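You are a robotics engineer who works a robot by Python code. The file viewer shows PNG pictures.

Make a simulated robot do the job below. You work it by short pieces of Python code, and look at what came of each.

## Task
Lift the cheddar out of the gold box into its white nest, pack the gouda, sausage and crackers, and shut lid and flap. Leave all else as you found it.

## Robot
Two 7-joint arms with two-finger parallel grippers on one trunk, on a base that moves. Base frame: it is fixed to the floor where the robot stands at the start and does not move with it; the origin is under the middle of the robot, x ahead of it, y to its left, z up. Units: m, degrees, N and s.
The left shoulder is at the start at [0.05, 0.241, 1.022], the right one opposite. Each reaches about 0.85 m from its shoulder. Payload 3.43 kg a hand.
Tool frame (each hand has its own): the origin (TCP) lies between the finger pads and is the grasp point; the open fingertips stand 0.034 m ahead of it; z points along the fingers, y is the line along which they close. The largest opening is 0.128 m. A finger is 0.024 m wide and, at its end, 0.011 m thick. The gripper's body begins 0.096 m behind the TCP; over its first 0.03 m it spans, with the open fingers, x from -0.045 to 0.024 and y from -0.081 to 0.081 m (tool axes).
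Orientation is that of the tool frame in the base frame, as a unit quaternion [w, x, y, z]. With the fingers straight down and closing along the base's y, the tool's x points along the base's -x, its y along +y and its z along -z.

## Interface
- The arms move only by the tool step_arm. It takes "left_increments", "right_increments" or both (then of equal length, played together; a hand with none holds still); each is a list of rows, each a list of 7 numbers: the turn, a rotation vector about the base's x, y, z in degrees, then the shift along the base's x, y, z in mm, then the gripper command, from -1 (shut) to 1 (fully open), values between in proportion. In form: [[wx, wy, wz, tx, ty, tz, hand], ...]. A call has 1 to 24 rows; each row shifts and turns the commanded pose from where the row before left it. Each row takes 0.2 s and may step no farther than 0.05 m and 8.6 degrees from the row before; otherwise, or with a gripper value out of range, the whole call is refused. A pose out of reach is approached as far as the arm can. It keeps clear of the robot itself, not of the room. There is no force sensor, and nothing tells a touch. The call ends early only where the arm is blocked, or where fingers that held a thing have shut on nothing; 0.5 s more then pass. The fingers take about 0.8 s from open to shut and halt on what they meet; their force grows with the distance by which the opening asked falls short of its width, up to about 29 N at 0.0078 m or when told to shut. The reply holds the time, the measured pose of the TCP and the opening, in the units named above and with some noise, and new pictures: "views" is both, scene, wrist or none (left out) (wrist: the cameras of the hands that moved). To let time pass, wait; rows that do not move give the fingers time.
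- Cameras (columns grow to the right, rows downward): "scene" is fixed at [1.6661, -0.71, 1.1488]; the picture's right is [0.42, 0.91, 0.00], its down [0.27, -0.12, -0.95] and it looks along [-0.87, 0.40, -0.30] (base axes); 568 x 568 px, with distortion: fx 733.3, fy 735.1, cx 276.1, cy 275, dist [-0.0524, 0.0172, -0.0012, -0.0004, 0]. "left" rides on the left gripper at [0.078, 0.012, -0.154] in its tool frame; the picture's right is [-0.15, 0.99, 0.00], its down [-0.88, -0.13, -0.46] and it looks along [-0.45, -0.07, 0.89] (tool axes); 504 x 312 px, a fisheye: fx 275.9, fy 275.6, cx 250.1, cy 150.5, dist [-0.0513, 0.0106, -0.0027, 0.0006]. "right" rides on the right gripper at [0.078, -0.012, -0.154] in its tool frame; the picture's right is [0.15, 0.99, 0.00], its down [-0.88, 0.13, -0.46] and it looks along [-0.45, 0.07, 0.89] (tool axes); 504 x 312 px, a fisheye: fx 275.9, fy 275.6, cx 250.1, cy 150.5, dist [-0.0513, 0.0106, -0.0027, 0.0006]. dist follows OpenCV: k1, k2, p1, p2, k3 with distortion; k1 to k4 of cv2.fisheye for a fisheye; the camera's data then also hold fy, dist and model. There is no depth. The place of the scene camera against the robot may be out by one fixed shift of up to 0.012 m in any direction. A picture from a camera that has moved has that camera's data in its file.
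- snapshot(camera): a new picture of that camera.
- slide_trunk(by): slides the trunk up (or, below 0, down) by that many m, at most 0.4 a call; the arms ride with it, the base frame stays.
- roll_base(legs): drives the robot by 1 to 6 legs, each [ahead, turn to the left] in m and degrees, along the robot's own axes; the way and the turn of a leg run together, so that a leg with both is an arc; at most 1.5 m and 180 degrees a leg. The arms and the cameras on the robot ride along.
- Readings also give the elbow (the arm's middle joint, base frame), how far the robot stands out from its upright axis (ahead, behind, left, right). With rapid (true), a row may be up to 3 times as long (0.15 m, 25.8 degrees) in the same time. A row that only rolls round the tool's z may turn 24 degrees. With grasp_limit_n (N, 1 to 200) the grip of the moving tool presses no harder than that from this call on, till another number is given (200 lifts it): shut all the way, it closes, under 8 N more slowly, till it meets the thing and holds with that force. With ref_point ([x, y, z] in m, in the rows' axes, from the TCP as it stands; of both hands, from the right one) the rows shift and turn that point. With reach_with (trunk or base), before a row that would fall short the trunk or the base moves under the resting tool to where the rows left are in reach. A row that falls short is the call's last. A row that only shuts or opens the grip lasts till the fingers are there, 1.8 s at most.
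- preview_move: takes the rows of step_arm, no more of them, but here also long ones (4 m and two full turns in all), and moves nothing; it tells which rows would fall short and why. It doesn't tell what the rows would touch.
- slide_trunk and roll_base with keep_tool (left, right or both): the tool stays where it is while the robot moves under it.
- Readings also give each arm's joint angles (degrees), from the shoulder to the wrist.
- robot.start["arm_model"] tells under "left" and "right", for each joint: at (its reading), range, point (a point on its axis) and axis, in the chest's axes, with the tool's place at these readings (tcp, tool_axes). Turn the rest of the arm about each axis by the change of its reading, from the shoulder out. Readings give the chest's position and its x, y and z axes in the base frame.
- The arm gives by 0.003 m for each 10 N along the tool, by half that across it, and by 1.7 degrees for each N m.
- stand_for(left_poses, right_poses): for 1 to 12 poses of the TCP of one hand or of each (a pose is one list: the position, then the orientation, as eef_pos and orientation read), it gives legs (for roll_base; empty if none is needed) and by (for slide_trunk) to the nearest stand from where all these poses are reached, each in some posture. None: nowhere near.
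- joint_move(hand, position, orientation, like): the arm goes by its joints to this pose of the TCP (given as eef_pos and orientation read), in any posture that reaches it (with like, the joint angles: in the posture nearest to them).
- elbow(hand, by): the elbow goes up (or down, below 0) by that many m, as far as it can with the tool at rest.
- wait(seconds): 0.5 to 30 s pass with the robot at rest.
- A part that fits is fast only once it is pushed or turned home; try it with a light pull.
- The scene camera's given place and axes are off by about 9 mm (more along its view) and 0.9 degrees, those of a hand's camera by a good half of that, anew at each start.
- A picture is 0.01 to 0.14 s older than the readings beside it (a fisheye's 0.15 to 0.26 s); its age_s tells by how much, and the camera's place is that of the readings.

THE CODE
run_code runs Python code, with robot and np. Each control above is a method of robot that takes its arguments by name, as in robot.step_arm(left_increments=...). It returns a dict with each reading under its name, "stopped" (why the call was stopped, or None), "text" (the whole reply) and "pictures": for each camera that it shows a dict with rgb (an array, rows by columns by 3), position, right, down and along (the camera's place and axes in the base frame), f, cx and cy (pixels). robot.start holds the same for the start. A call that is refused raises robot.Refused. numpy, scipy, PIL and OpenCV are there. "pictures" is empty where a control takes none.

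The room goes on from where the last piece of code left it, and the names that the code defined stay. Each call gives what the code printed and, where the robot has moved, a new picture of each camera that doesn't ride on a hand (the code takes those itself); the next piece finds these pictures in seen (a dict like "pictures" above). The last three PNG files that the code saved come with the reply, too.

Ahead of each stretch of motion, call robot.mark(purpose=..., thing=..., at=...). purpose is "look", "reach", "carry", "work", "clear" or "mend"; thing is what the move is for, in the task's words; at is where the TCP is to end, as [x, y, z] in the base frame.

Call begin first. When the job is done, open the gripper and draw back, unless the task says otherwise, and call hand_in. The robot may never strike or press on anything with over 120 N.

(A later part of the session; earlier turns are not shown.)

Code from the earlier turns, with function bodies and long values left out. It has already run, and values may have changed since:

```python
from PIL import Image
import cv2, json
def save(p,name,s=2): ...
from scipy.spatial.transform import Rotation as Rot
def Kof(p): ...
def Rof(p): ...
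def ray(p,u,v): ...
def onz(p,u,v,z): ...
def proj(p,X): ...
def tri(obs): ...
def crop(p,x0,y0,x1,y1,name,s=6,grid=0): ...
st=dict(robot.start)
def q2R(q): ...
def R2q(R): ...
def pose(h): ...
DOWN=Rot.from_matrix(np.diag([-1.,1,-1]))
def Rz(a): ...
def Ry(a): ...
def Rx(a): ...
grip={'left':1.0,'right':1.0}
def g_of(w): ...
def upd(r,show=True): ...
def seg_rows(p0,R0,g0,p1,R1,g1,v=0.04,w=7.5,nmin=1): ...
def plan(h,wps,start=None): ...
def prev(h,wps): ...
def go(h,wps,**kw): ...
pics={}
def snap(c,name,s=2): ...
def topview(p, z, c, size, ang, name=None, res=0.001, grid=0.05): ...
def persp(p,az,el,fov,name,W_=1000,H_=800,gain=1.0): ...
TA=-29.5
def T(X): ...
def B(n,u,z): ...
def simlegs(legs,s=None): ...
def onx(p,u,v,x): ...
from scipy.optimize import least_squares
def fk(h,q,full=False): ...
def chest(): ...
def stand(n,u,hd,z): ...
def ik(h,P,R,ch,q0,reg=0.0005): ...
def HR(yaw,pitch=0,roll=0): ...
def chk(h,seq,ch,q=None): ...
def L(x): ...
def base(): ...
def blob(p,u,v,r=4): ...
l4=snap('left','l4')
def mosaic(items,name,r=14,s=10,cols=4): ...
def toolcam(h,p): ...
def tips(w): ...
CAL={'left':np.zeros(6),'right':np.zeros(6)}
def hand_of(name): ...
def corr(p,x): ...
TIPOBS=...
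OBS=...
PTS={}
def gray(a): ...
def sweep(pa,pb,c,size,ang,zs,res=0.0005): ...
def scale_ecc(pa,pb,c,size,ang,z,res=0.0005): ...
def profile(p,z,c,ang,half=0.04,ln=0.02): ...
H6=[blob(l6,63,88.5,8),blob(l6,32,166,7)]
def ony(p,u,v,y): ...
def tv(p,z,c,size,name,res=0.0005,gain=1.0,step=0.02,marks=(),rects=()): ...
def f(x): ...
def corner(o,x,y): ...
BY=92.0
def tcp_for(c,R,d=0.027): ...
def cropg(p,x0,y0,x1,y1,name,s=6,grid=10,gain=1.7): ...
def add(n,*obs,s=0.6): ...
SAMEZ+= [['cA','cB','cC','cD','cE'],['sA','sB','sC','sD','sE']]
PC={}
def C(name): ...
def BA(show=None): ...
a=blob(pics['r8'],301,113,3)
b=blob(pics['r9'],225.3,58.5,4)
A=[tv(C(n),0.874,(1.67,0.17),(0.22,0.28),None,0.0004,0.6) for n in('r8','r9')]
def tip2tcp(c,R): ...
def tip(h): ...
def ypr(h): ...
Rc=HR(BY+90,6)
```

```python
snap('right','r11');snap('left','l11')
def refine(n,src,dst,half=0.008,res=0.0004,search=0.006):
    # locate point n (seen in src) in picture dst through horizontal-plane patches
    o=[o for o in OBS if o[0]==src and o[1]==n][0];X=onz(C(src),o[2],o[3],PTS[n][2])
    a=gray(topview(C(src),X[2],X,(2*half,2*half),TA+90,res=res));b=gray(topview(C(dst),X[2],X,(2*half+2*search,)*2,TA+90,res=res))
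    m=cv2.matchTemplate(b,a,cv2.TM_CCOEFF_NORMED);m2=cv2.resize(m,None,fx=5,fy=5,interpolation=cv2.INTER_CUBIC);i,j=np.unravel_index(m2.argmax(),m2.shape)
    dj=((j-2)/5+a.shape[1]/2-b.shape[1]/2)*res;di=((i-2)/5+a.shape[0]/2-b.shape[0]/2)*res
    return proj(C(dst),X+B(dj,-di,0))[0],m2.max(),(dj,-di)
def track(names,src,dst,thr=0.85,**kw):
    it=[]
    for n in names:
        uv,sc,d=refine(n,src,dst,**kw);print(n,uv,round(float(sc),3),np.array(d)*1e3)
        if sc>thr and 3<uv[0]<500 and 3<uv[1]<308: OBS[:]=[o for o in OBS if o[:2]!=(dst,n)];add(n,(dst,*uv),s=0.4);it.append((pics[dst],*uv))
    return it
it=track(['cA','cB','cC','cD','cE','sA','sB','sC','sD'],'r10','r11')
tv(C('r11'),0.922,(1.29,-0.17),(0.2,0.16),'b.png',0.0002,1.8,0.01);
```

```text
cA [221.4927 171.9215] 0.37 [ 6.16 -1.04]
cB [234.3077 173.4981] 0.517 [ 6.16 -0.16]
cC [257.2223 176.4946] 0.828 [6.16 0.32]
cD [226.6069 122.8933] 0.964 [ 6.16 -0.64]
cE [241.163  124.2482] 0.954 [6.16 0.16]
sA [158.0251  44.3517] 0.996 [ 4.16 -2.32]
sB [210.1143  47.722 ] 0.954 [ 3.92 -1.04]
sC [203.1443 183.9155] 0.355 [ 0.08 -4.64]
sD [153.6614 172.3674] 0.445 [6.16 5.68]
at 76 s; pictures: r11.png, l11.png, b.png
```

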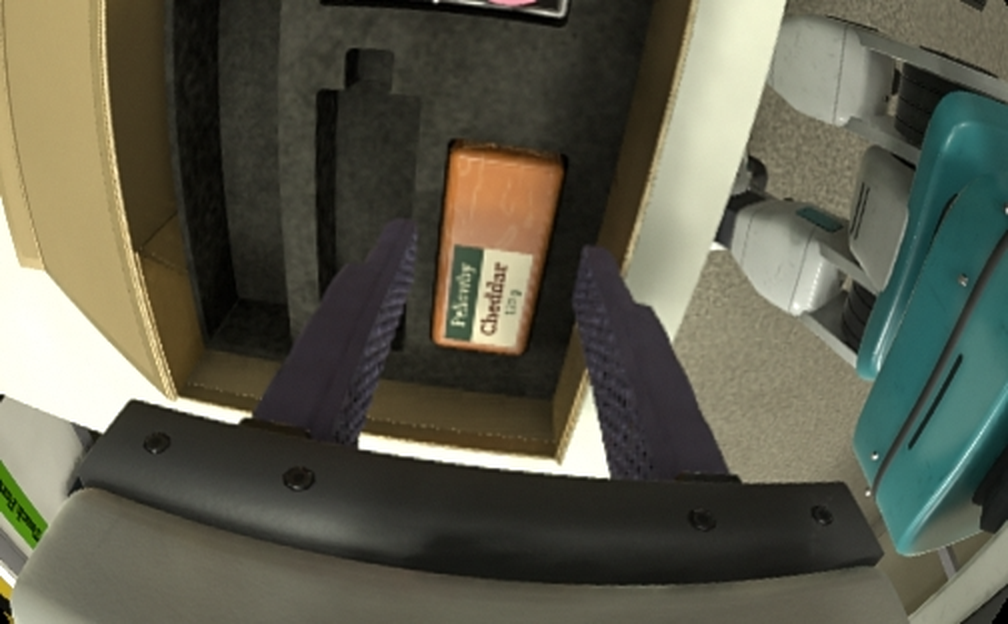

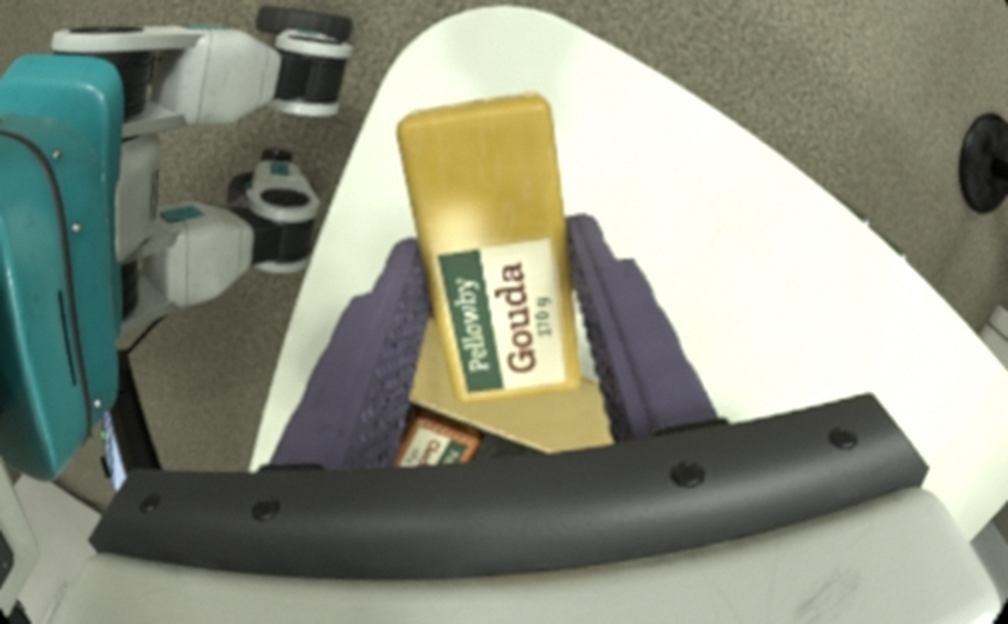

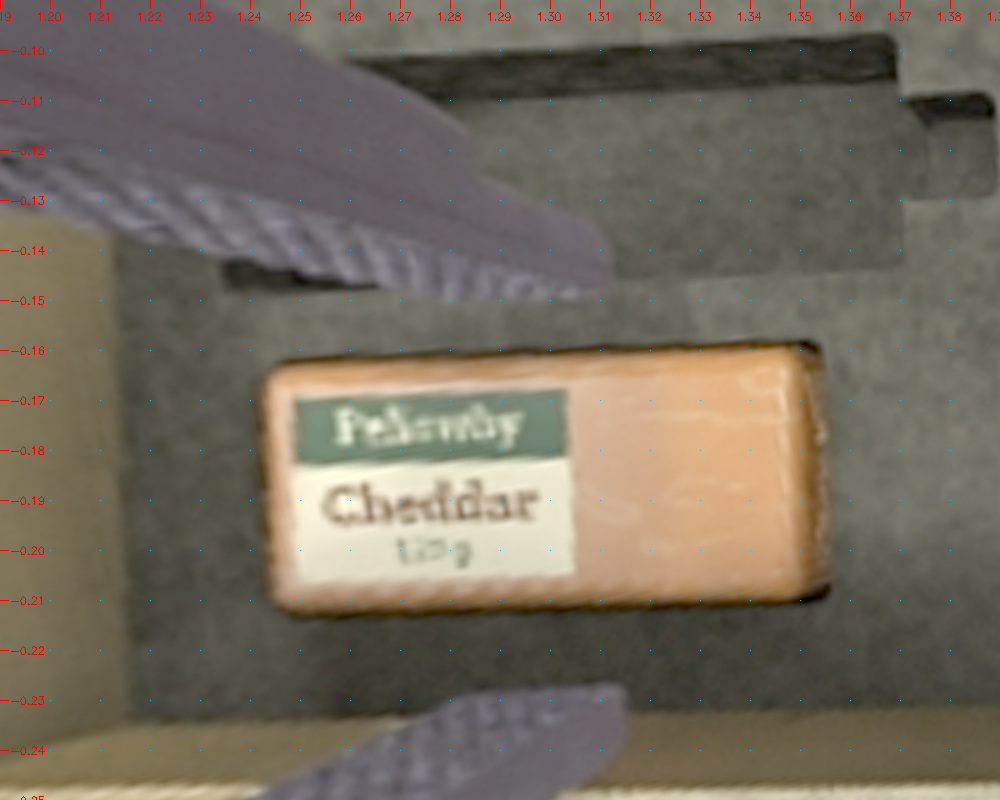

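```python
def settle(): upd(robot.wait(seconds=0.5),False)
settle();print(tip('right'),ypr('right'),st['right_grip_width'])
OBS[:]=[o for o in OBS if o[0]!='r11']
snap('right','r11');print(pics['r11']['age_s'])
it=track(['cA','cB','cC','cD','cE','sA','sB','sC'],'r10','r11',search=0.012)
tv(C('r11'),0.922,(1.29,-0.17),(0.2,0.16),'b.png',0.0002,1.8,0.01);
```

```text
[ 1.3239 -0.1836  0.9736] [-178.3138    6.0632   -0.1529] 0.0605
0.217
cA [220.8309 174.8399] 0.986 [-0.72 -0.32]
cB [234.4248 176.4924] 0.992 [-0.64 -0.48]
cC [257.327  179.7848] 0.996 [-1.04 -0.48]
cD [226.0251 127.1684] 0.986 [-0.56 -0.24]
cE [241.1188 128.6372] 0.979 [-0.56 -0.16]
sA [156.692   47.6875] 0.994 [-0.72 -0.48]
sB [209.4497  51.1425] 0.944 [-0.88 -0.32]
sC [200.6238 181.9299] 0.956 [-0.96 -0.96]
at 76 s; pictures: scene, r11.png, b.png
```

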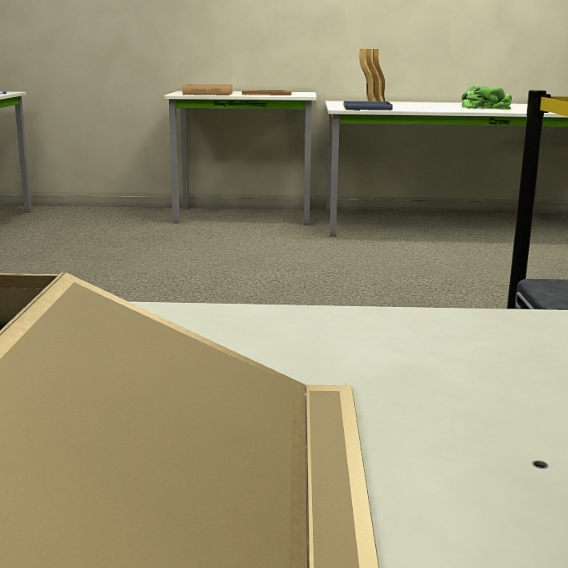

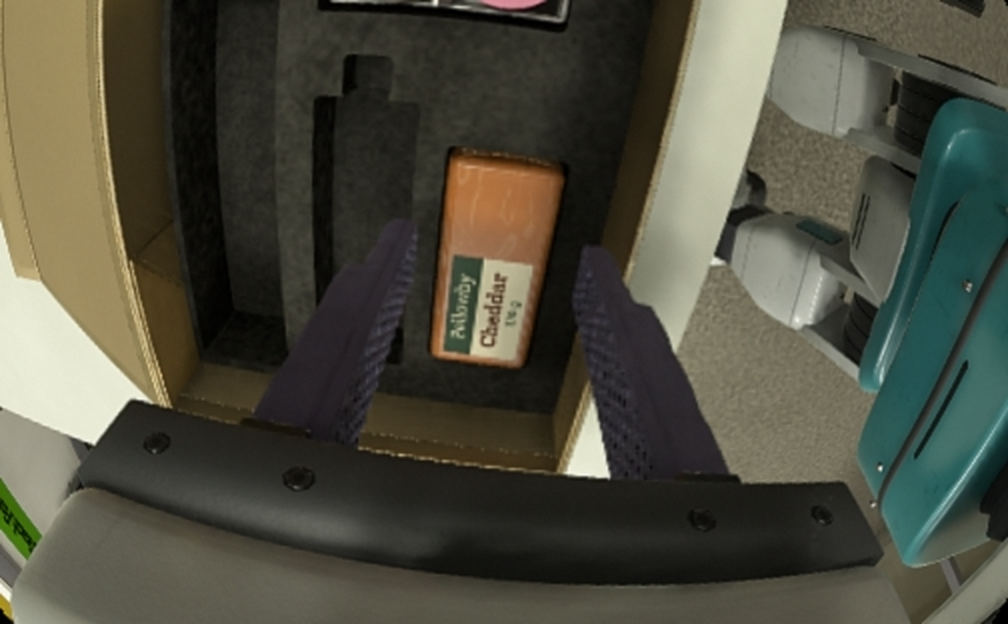

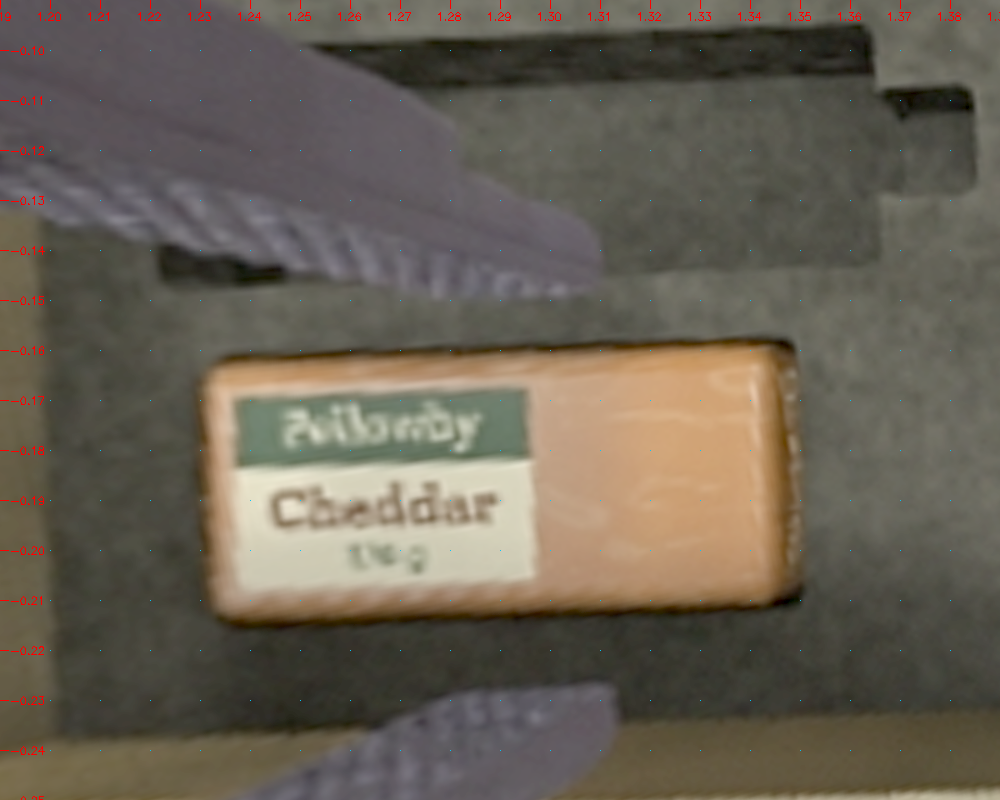

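```python
OBS[:]=[o for o in OBS if o[0] not in('l5','l4') and not o[1].startswith('lab')];SAMEZ[:]=[g for g in SAMEZ if 'lab1' not in g]
add('h1',('l6',*H6[0]),s=.4);add('h3',('l6',*H6[1]),s=.4)
BA('cshb')
```

```text
cal [1.0227 0.9501 2.4276] [-0.1489 -0.0916  0.0905] [ 3.1859 -0.9039 -0.5963] [-0.0316 -0.2869 -0.2781] [ 1.041  -0.5876 -0.2422] rms 0.3600446924832449
bBLt [ 1.1851 -0.0077  0.9655]
bFLt [ 1.1952 -0.2422  0.9655]
cA [ 1.2433 -0.169   0.9298]
cB [ 1.2438 -0.183   0.9298]
cC [ 1.2442 -0.2071  0.9297]
cD [ 1.2996 -0.167   0.9298]
cE [ 1.3007 -0.1809  0.9298]
h0 [1.2974 0.3843 0.8593]
h1 [1.2949 0.5009 0.8592]
h2 [1.4136 0.3871 0.8593]
h3 [1.4109 0.5037 0.8592]
sA [ 1.3644 -0.0943  0.9222]
sB [ 1.3666 -0.1422  0.9222]
sC [ 1.2224 -0.1475  0.9222]
sD [ 1.2205 -0.1001  0.9222]
sE [ 1.3849 -0.1069  0.9222]
at 76 s; pictures: none, as the robot has not moved
```

```python
cmd={}
cmd['right']=(tip2tcp((1.325,-0.1845,0.972),Rc),Rc)
Rc=HR(BY+90,6)
go('right',[dict(p=tip2tcp((1.324,-0.186,0.935),Rc),R=Rc,v=0.02),dict(p=tip2tcp((1.324,-0.186,0.923),Rc),v=0.007)]);settle();print(tip('right'),ypr('right'))
snap('right','r12');track(['cA','cB','cC','cD','cE','sA','sB'],'r11','r12',search=0.008);
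```

```text
t 77.6 stopped None
left [0.81, -0.7325, 1.0686] [-0.002, -0.061, 0.998, -0.001] w 0.0505 q [114.9, 40.3, -92.5, 106.0, 112.1, -97.9, 1.4] elb [0.5191, -0.7812, 1.2561]
right [1.0671, -0.8164, 0.9543] [-0.013, 0.97, -0.236, -0.05] w 0.0605 q [84.9, 37.0, -77.0, 113.1, 90.4, -94.7, -4.5] elb [1.3259, -1.0007, 1.1343]
base [0.843, -1.1731, 72.7] chest [0.8403, -1.1717, 1.1544]
[ 1.3273 -0.1853  0.9206] [-177.8438    5.9242   -0.0934]
cA [211.7341 210.3112] 0.976 [ 0.64 -1.28]
cB [227.2554 212.3761] 0.987 [ 0.56 -1.12]
cC [253.6079 215.9439] 0.993 [ 0.72 -0.96]
cD [216.5808 160.0364] 0.984 [ 0.16 -1.44]
cE [234.6233 161.8727] 0.971 [ 0.24 -1.36]
sA [131.7156  63.783 ] 0.994 [ 0.24 -1.76]
sB [194.8609  68.6584] 0.95 [-0.08 -1.44]
at 78 s; pictures: scene, r12.png
```

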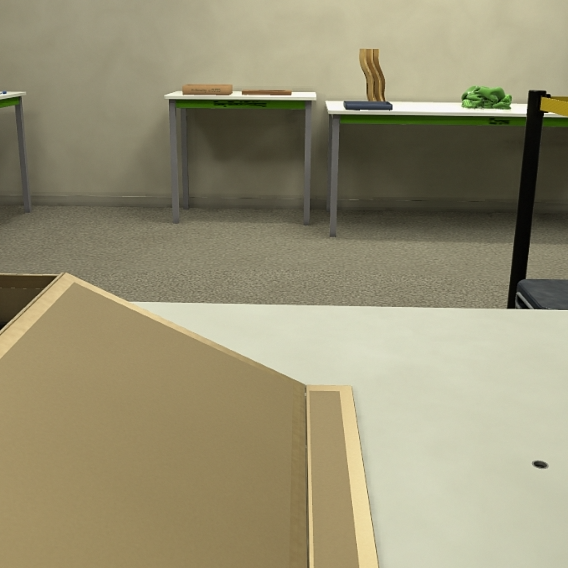

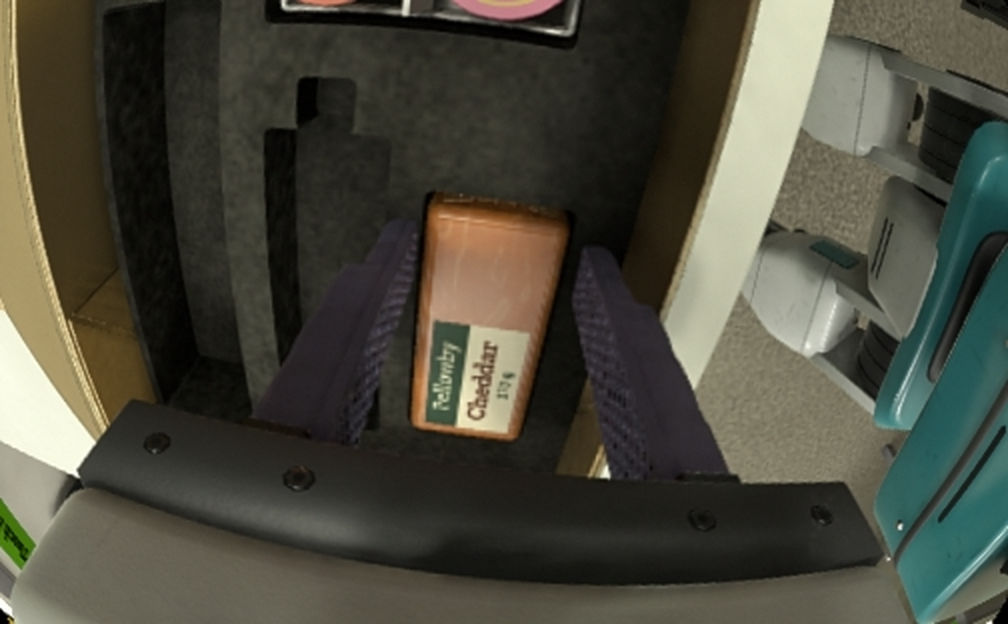

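```python
def rel(h,dn,du,dz): return pose(h)[0]+B(dn,du,dz)
go('right',[dict(p=rel('right',0,-0.0013,0.0002),g=-1),dict(g=-1)]);print(tip('right'),ypr('right'))
chP=pose('right')
if 0.046<st['right_grip_width']<0.053:
    robot.mark(purpose='carry',thing='cheddar',at=L(B(1.697,0.12,0.925)))
    go('right',[dict(p=rel('right',0,0,0.03),v=0.01),dict(p=rel('right',0,0,0.085),v=0.02)]);settle();print(tip('right'),ypr('right'),st['right_grip_width'])
snap('right','r13');snap('left','l13');
```

```text
t 79.4 stopped None
left [0.81, -0.7325, 1.0686] [-0.002, -0.061, 0.998, -0.001] w 0.0505 q [114.9, 40.3, -92.5, 106.0, 112.1, -97.9, 1.4] elb [0.5191, -0.7812, 1.2561]
right [1.0636, -0.8171, 0.9561] [-0.011, 0.971, -0.235, -0.051] w 0.0507 q [84.8, 36.6, -76.9, 112.8, 90.7, -94.8, -4.4] elb [1.3253, -0.9994, 1.1338]
base [0.843, -1.1732, 72.7] chest [0.8403, -1.1716, 1.1544]
[ 1.3245 -0.1877  0.9223] [-177.7179    5.977     0.1501]
t 81.2 stopped None
left [0.81, -0.7325, 1.0686] [-0.002, -0.061, 0.998, -0.001] w 0.0505 q [115.3, 40.1, -92.3, 105.5, 112.6, -98.4, 1.3] elb [0.5177, -0.7795, 1.2558]
right [1.0636, -0.8167, 1.0406] [-0.011, 0.97, -0.236, -0.05] w 0.0507 q [95.1, 34.4, -72.2, 108.3, 101.5, -102.3, -3.7] elb [1.3171, -0.9888, 1.179]
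base [0.843, -1.1732, 72.7] chest [0.8412, -1.1727, 1.1492]
[ 1.3243 -0.1871  1.0064] [-177.8553    5.87      0.1303] 0.0507
at 82 s; pictures: scene, r13.png, l13.png
```

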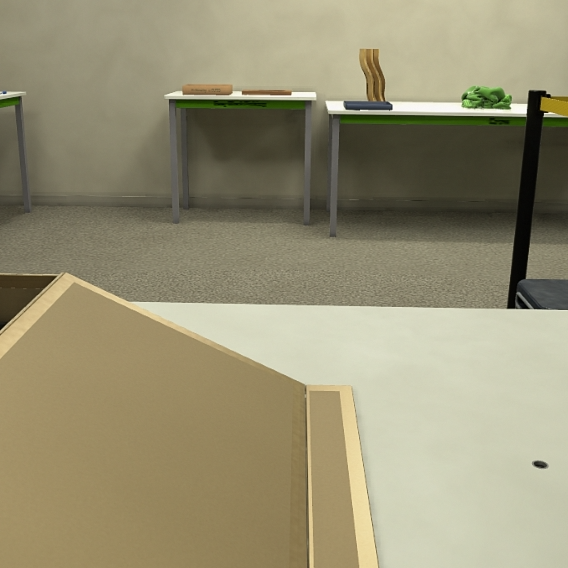

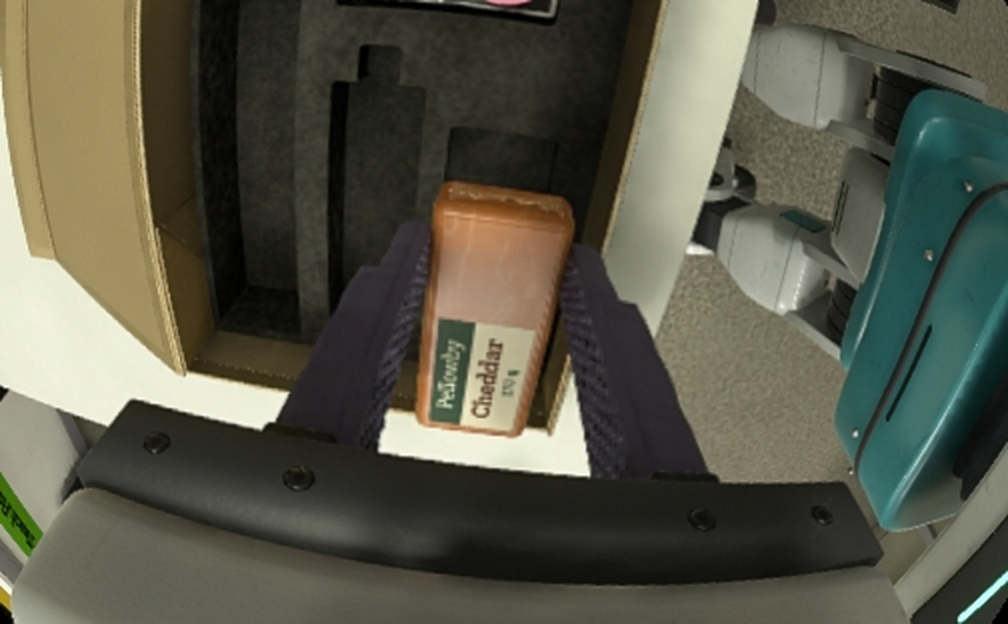

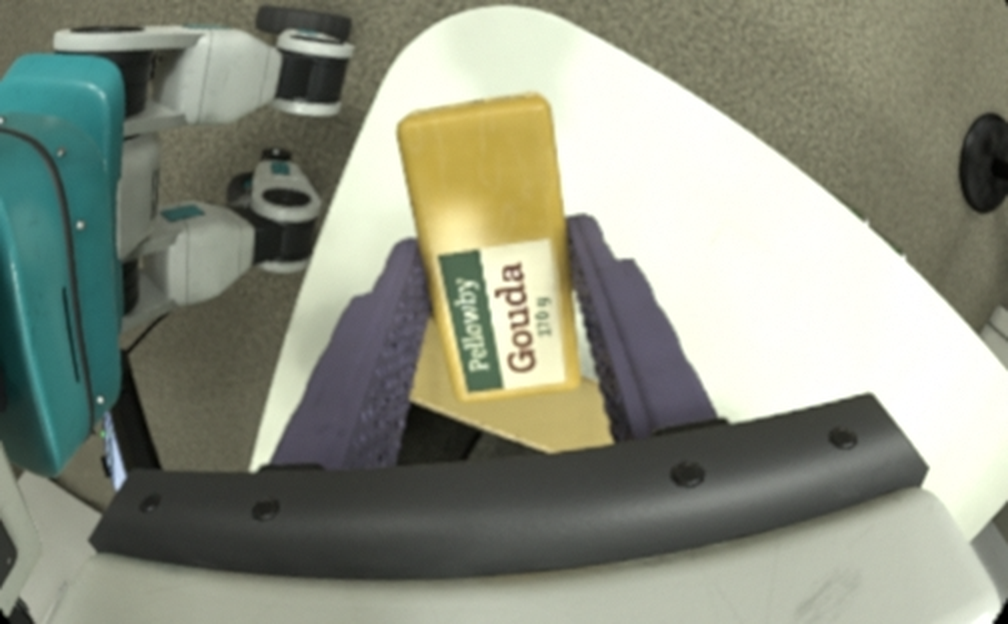

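```python
Rn=HR(BY,9.5)
W=[dict(p=tip2tcp((1.665,0.085,1.02),Rn),R=Rn,v=0.032),dict(p=tip2tcp((1.697,0.122,0.965),Rn),v=0.025)]
r=prev('right',W+[dict(p=tip2tcp((1.697,0.128,0.92),Rn)),dict(p=tip2tcp((1.697,0.128,0.89),Rn))])
robot.mark(purpose='carry',thing='cheddar',at=L(tip2tcp((1.697,0.128,0.89),Rn)))
if 'row 1' not in r['text'] and 'row 2' not in r['text']:
    go('right',W);settle();print(tip('right'),ypr('right'));snap('right','r14')
    tv(C('r14'),0.874,(1.67,0.14),(0.22,0.30),'a.png',0.0003,0.7,0.02);
```

```text
every row is in reach
t 85.7 stopped None
left [0.8103, -0.7325, 1.0687] [-0.002, -0.061, 0.998, -0.001] w 0.0505 q [115.1, 40.2, -92.4, 105.8, 112.3, -98.1, 1.3] elb [0.5185, -0.7806, 1.2574]
right [1.5348, -0.7379, 0.9996] [0.071, -0.519, 0.851, 0.042] w 0.0507 q [96.7, 34.6, -76.0, 14.7, 75.7, -90.6, -10.7] elb [1.3182, -0.9944, 1.1882]
base [0.843, -1.1732, 72.7] chest [0.8417, -1.1721, 1.1509]
[1.6984 0.1192 0.9663] [92.2531  9.4231  0.0305]
at 86 s; pictures: scene, r14.png, a.png
```

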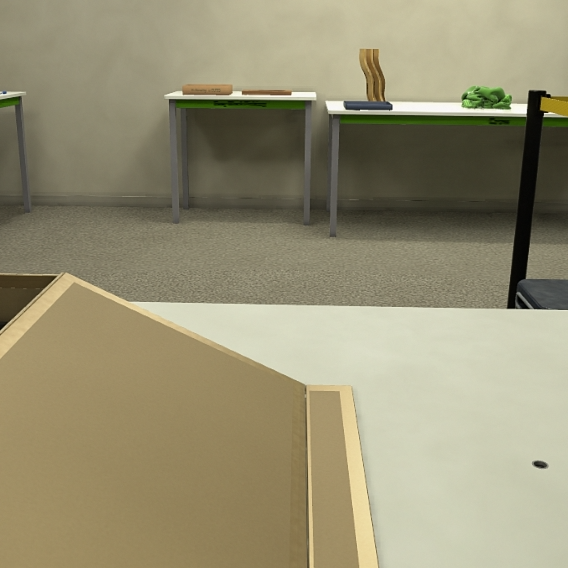

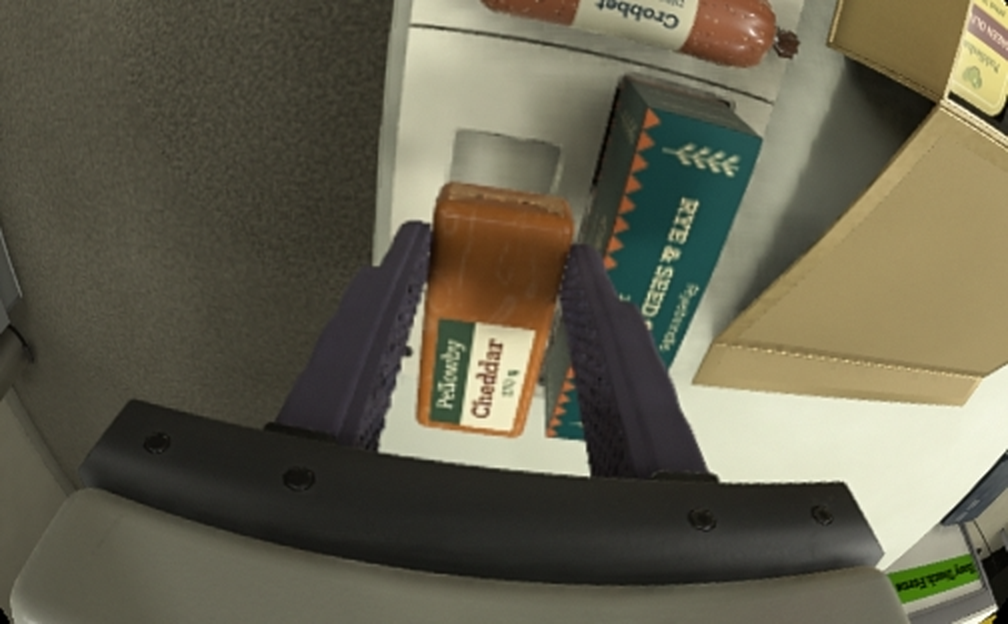

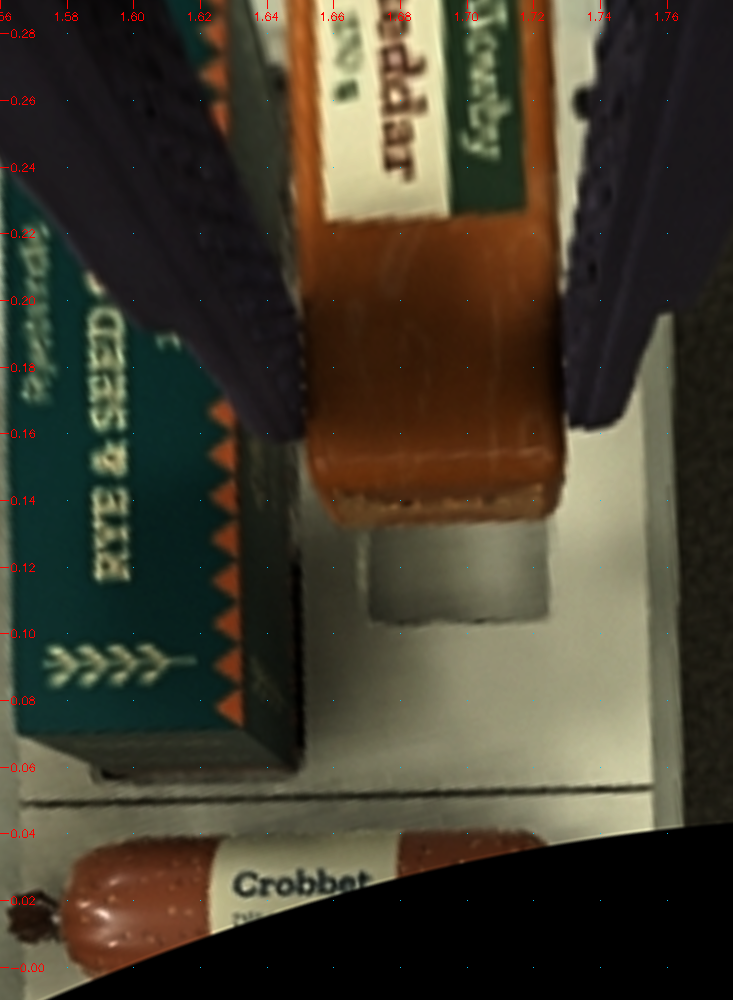

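```python
Rn=HR(BY,10.7)
go('right',[dict(p=tip2tcp((1.6962,0.1275,0.907),Rn),R=Rn,v=0.016)]);settle();print(tip('right'),ypr('right'));snap('right','r15')
A=[tv(C(n),0.874,(1.69,0.10),(0.16,0.16),None,0.0003,1.3,0.02) for n in('r14','r15')];Image.fromarray(np.hstack(A)).save('a.png')
```

```text
t 87.5 stopped None
left [0.81, -0.7324, 1.0686] [-0.002, -0.061, 0.998, -0.001] w 0.0505 q [115.1, 40.2, -92.4, 105.8, 112.3, -98.1, 1.3] elb [0.5185, -0.7806, 1.2574]
right [1.5345, -0.7276, 0.9421] [0.083, -0.515, 0.852, 0.049] w 0.0507 q [88.6, 38.9, -73.4, 24.1, 76.2, -84.3, -5.6] elb [1.3334, -1.0093, 1.1489]
base [0.843, -1.1732, 72.7] chest [0.8415, -1.1719, 1.1509]
[1.694  0.129  0.9085] [91.8138 11.0591 -0.1164]
at 88 s; pictures: scene, r15.png, a.png
```

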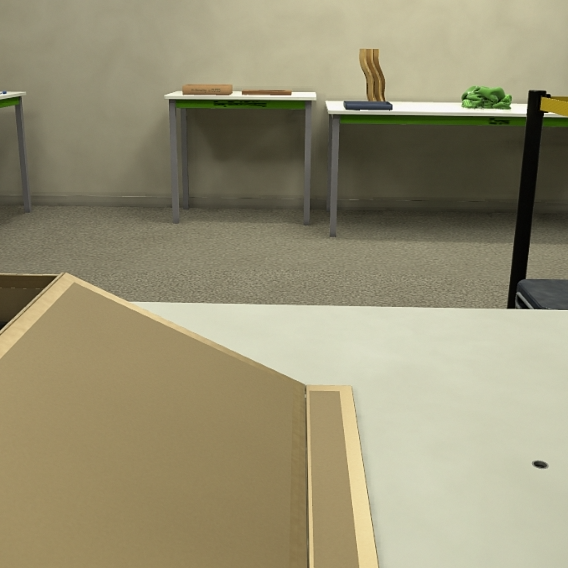

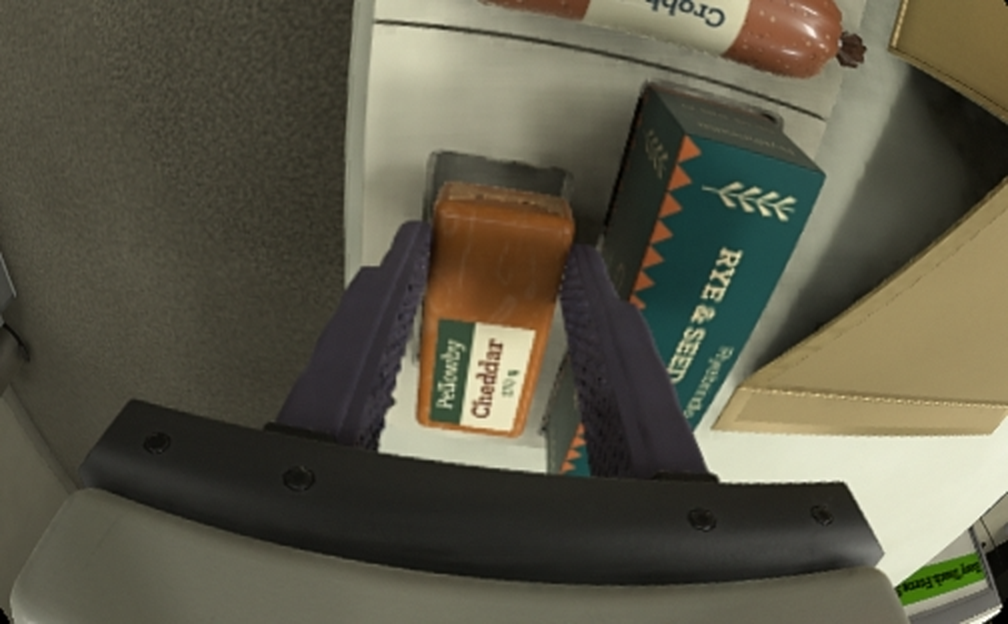

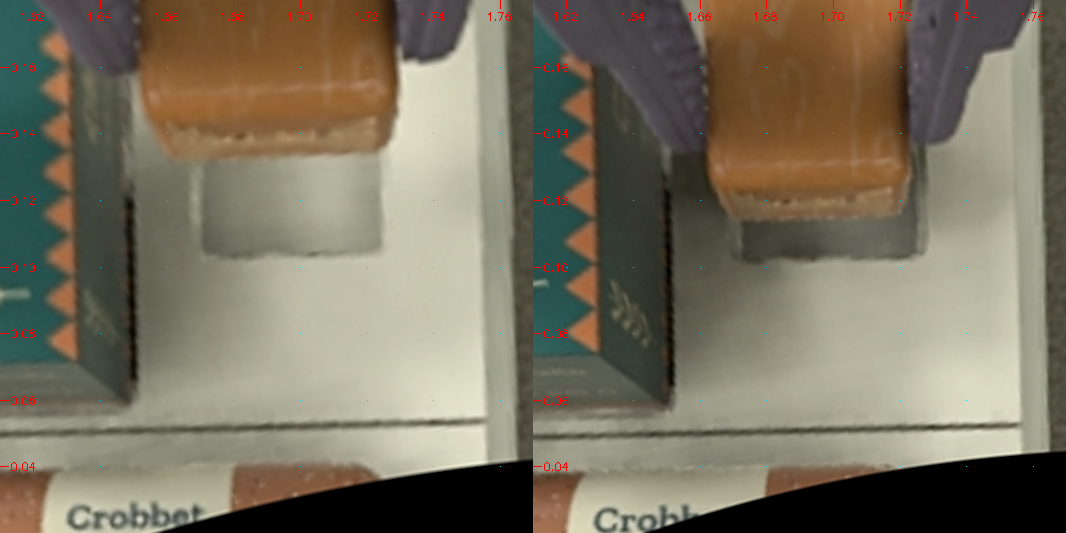

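```python
for z in(0.866,0.87,0.874,0.878):
    print(z,[np.linalg.norm(onz(C(n),*a,z)-onz(C(n),*b,z)).round(4) for n,a,b in(('r14',(205,13),(386,51)),('r15',(186.5,10.5),(413,60)))])
go('right',[dict(p=rel('right',0.0033,-0.0025,-0.005)),dict(p=rel('right',0.0033,-0.0025,-0.0185),v=0.005)]);settle();print(tip('right'),ypr('right'));snap('right','r16')
A=[tv(C(n),0.874,(1.69,0.10),(0.16,0.16),None,0.0003,1.3,0.02) for n in('r15','r16')];Image.fromarray(np.hstack(A)).save('a.png')
```

```text
0.866 [np.float64(0.1939), np.float64(0.1956)]
0.87 [np.float64(0.1911), np.float64(0.192)]
0.874 [np.float64(0.1883), np.float64(0.1883)]
0.878 [np.float64(0.1854), np.float64(0.1846)]
t 89.3 stopped None
left [0.81, -0.7324, 1.0686] [-0.002, -0.061, 0.998, -0.001] w 0.0505 q [115.1, 40.2, -92.4, 105.7, 112.3, -98.1, 1.3] elb [0.5185, -0.7806, 1.2574]
right [1.5379, -0.7314, 0.9217] [0.083, -0.515, 0.852, 0.049] w 0.0507 q [86.1, 40.0, -72.7, 25.7, 76.3, -82.5, -5.2] elb [1.3407, -1.0165, 1.1385]
base [0.843, -1.1731, 72.7] chest [0.8416, -1.172, 1.1508]
[1.6987 0.1272 0.8885] [91.7984 11.0205  0.0432]
at 90 s; pictures: scene, r16.png, a.png
```

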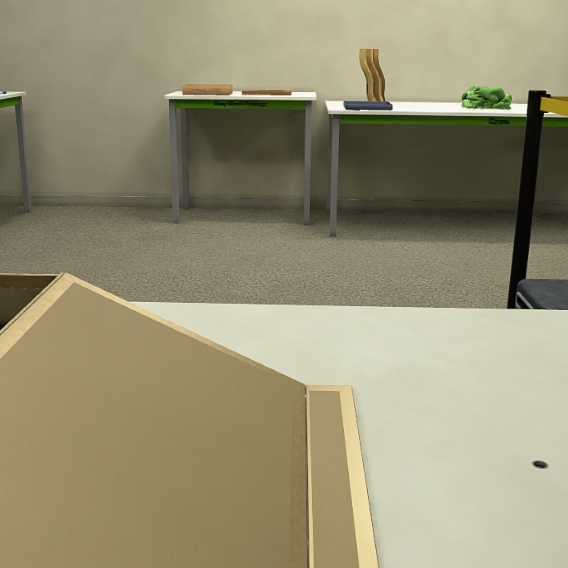

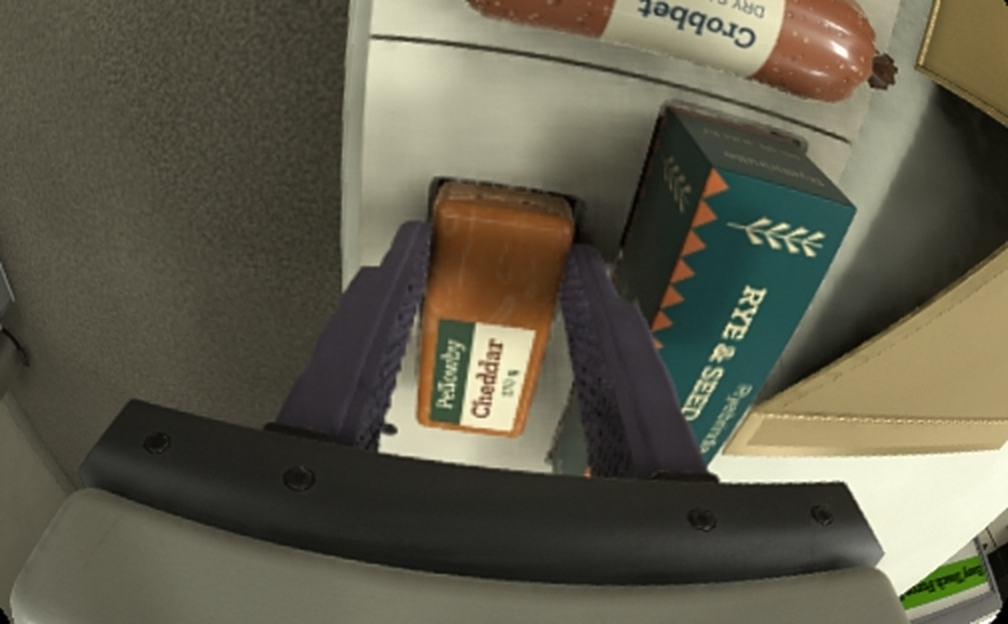

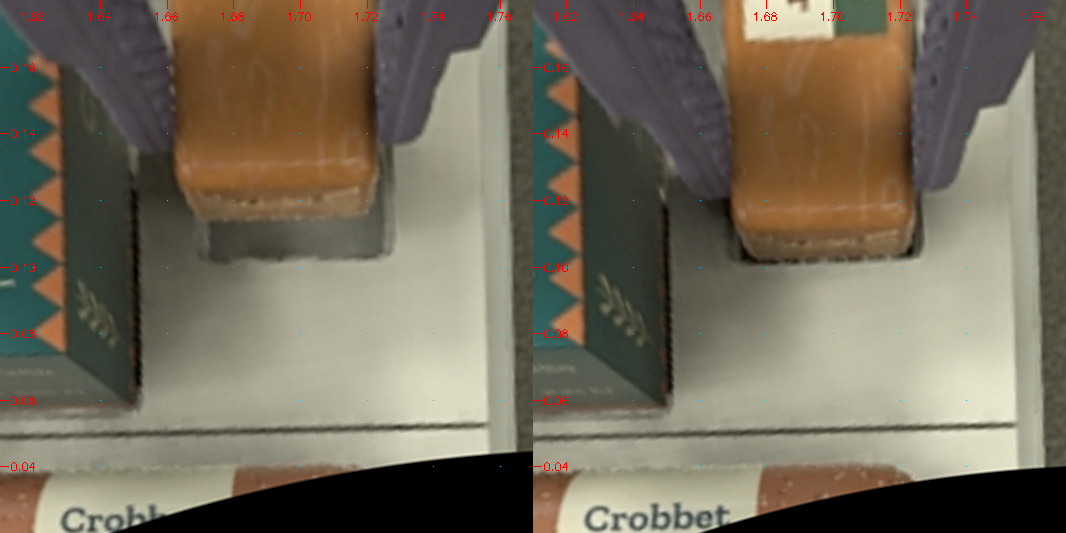

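```python
robot.mark(purpose='clear',thing='cheddar',at=L(rel('right',0,-0.02,0.075)))
go('right',[dict(p=rel('right',0,0,-0.0012)),dict(g=g_of(0.058)),dict(p=rel('right',0,-0.02,0.075),v=0.026)]);settle();print(tip('right'),ypr('right'));snap('right','r17')
tv(C('r17'),0.892,(1.67,0.14),(0.22,0.30),'a.png',0.0003,1.0,0.02);
```

```text
t 91.6 stopped None
left [0.81, -0.7324, 1.0686] [-0.002, -0.061, 0.998, -0.001] w 0.0505 q [114.8, 40.3, -92.6, 106.1, 112.0, -97.8, 1.4] elb [0.5169, -0.7818, 1.2562]
right [1.5281, -0.7481, 0.9969] [0.082, -0.516, 0.851, 0.049] w 0.0587 q [92.5, 45.8, -74.1, 37.3, 76.7, -91.0, 0.5] elb [1.3543, -1.0396, 1.169]
base [0.843, -1.1731, 72.7] chest [0.8417, -1.1709, 1.1541]
[1.6982 0.1077 0.9637] [91.9675 10.9651 -0.0716]
at 92 s; pictures: scene, r17.png, a.png
```

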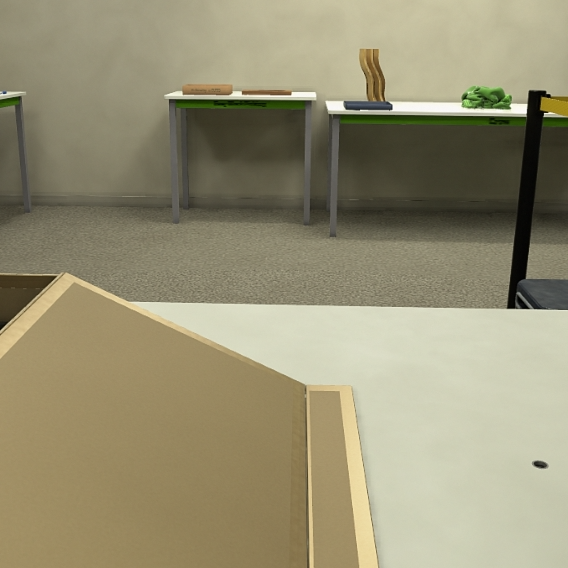

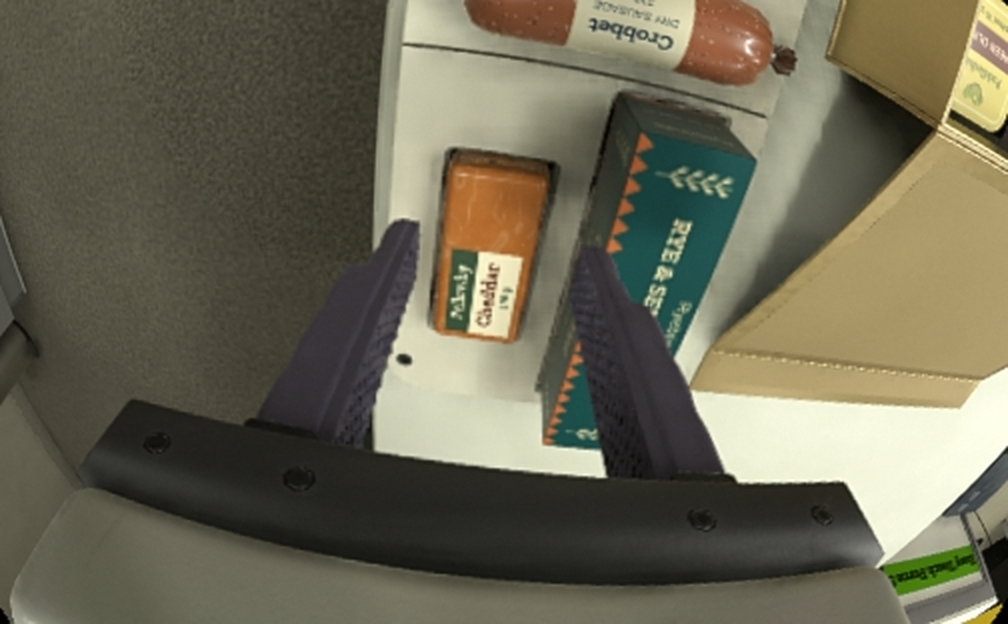

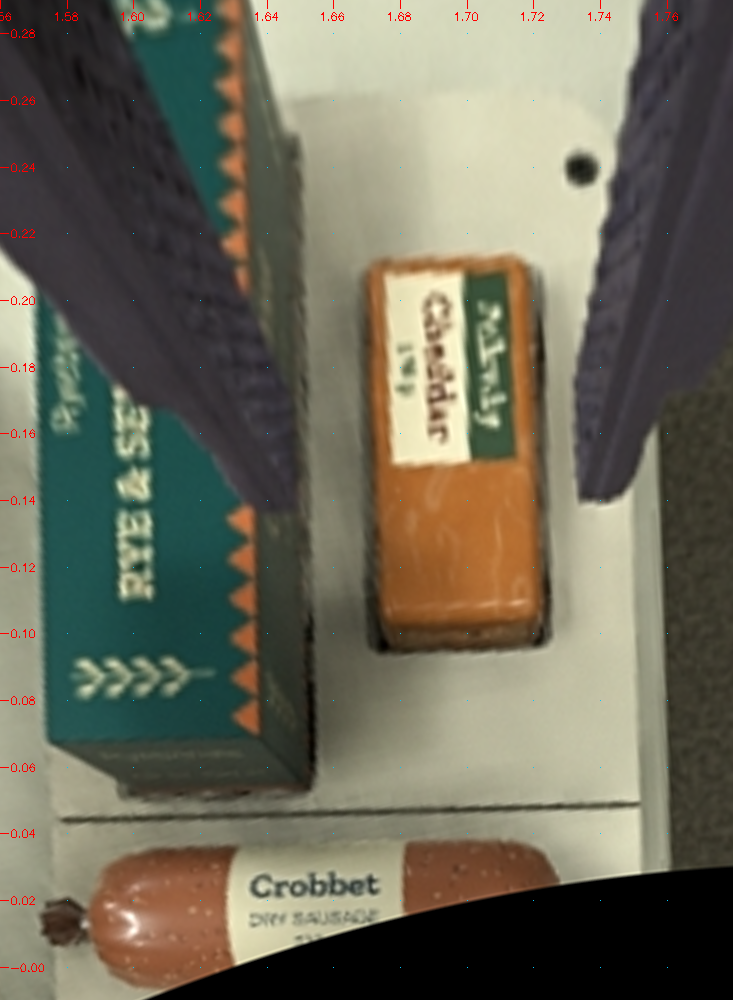

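```python
tc=corr(toolcam('left',pics['l13']),CAL['left'])
for z in(0.019,0.021,0.023):
    Lb=np.array([onz(tc,u,v,z) for u,v in((218.7,126.8),(275.3,119),(283,190),(233.2,195.5))]);print(z,Lb.mean(0),np.linalg.norm(Lb[3]-Lb[0]),np.linalg.norm(Lb[1]-Lb[0]),np.degrees(np.arctan2(*(Lb[0]+Lb[1]-Lb[2]-Lb[3])[[1,0]])))
def resample(h,wps,n):
    # the same path in n rows
    rows=plan(h,wps);m=len(rows);p,R=pose(h);P=[p];Rs=[R];G=[grip[h]]
    for r in rows: P.append(P[-1]+np.array(r[3:6])/1000);Rs.append(Rot.from_rotvec(r[:3],degrees=True)*Rs[-1]);G.append(r[6])
    from scipy.spatial.transform import Slerp
    t=np.linspace(0,m,n+1);sl=Slerp(np.arange(m+1),Rot.concatenate(Rs))(t);P=np.array(P);Pn=np.stack([np.interp(t,np.arange(m+1),P[:,k]) for k in range(3)],1);Gn=np.interp(t,np.arange(m+1),G)
    return [L(list((sl[i+1]*sl[i].inv()).as_rotvec(degrees=True))+list((Pn[i+1]-Pn[i])*1000)+[Gn[i+1]]) for i in range(n)]
def go2(wl,wr,**kw):
    n=max(len(plan('left',wl)),len(plan('right',wr)));a,b=resample('left',wl,n),resample('right',wr,n)
    for i in range(0,n,24):
        r=robot.step_arm(left_increments=a[i:i+24],right_increments=b[i:i+24],**kw);grip['left']=a[i:i+24][-1][6];grip['right']=b[i:i+24][-1][6]
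        if r['stopped']:break
    return upd(r)
Rg=HR(BY-90);Rs=HR(BY+90)
WL=[dict(p=tip2tcp((1.2925,-0.1865,1.0),Rg),R=Rg)]
WR=[dict(p=tip2tcp((1.665,0.018,0.985),Rs),R=Rs,g=g_of(0.056))]
prev('left',WL+[dict(p=tip2tcp((1.2925,-0.1865,0.922),Rg))]);prev('right',WR+[dict(p=tip2tcp((1.665,0.018,0.878),Rs))]);
```

```text
0.019 [-0.0198  0.0002  0.019 ] 0.05779079293131604 0.03833963684019351 0.40652598857732847
0.021 [-0.0209  0.0001  0.021 ] 0.05846562072160676 0.03878733189847323 0.40652598857733124
0.023 [-0.022  -0.0001  0.023 ] 0.05914044851189752 0.039235026956752954 0.40652598857732714
every row is in reach
every row is in reach
at 92 s; pictures: scene
```

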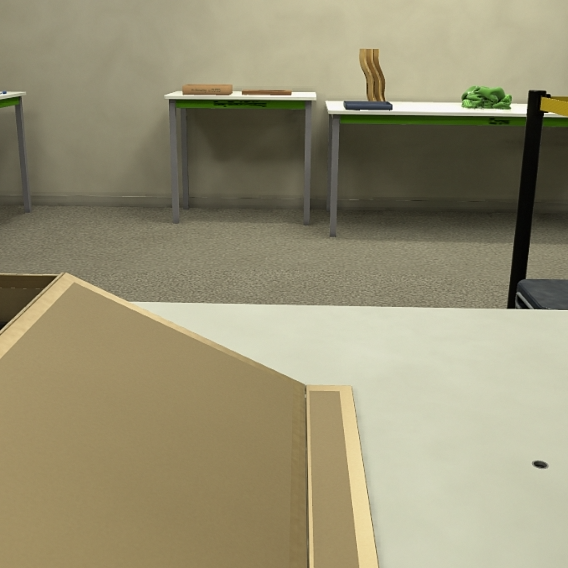

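```python
robot.mark(purpose='carry',thing='gouda',at=L(tip2tcp((1.2925,-0.1865,0.923),Rg)))
go2(WL,WR);settle();print(tip('left'),ypr('left'),tip('right'),ypr('right'));snap('left','l18');snap('right','r18')
tv(C('l18'),0.922,(1.31,-0.13),(0.30,0.28),'a.png',0.0003,1.8,0.02,rects=[[T(PTS[n]) for n in('sA','sB','sC','sD')]]);
```

```text
t 95.1 stopped None
left [1.0343, -0.7991, 1.0345] [0.002, 0.235, 0.972, 0.001] w 0.0505 q [108.1, 0.0, -90.2, 80.1, 107.8, -92.6, -19.1] elb [0.7351, -0.7761, 1.2487]
right [1.457, -0.805, 1.0186] [0.002, 0.971, -0.24, 0.001] w 0.0556 q [95.1, 54.1, -77.3, 59.6, 83.7, -106.1, -74.9] elb [1.3756, -1.0764, 1.1759]
base [0.843, -1.1732, 72.7] chest [0.8405, -1.1715, 1.1524]
[ 1.2936 -0.1862  1.0006] [2.4278 0.3075 0.1919] [1.6646 0.0168 0.9848] [-178.5166   -0.1667    0.1947]
at 96 s; pictures: scene, l18.png, r18.png, a.png
```

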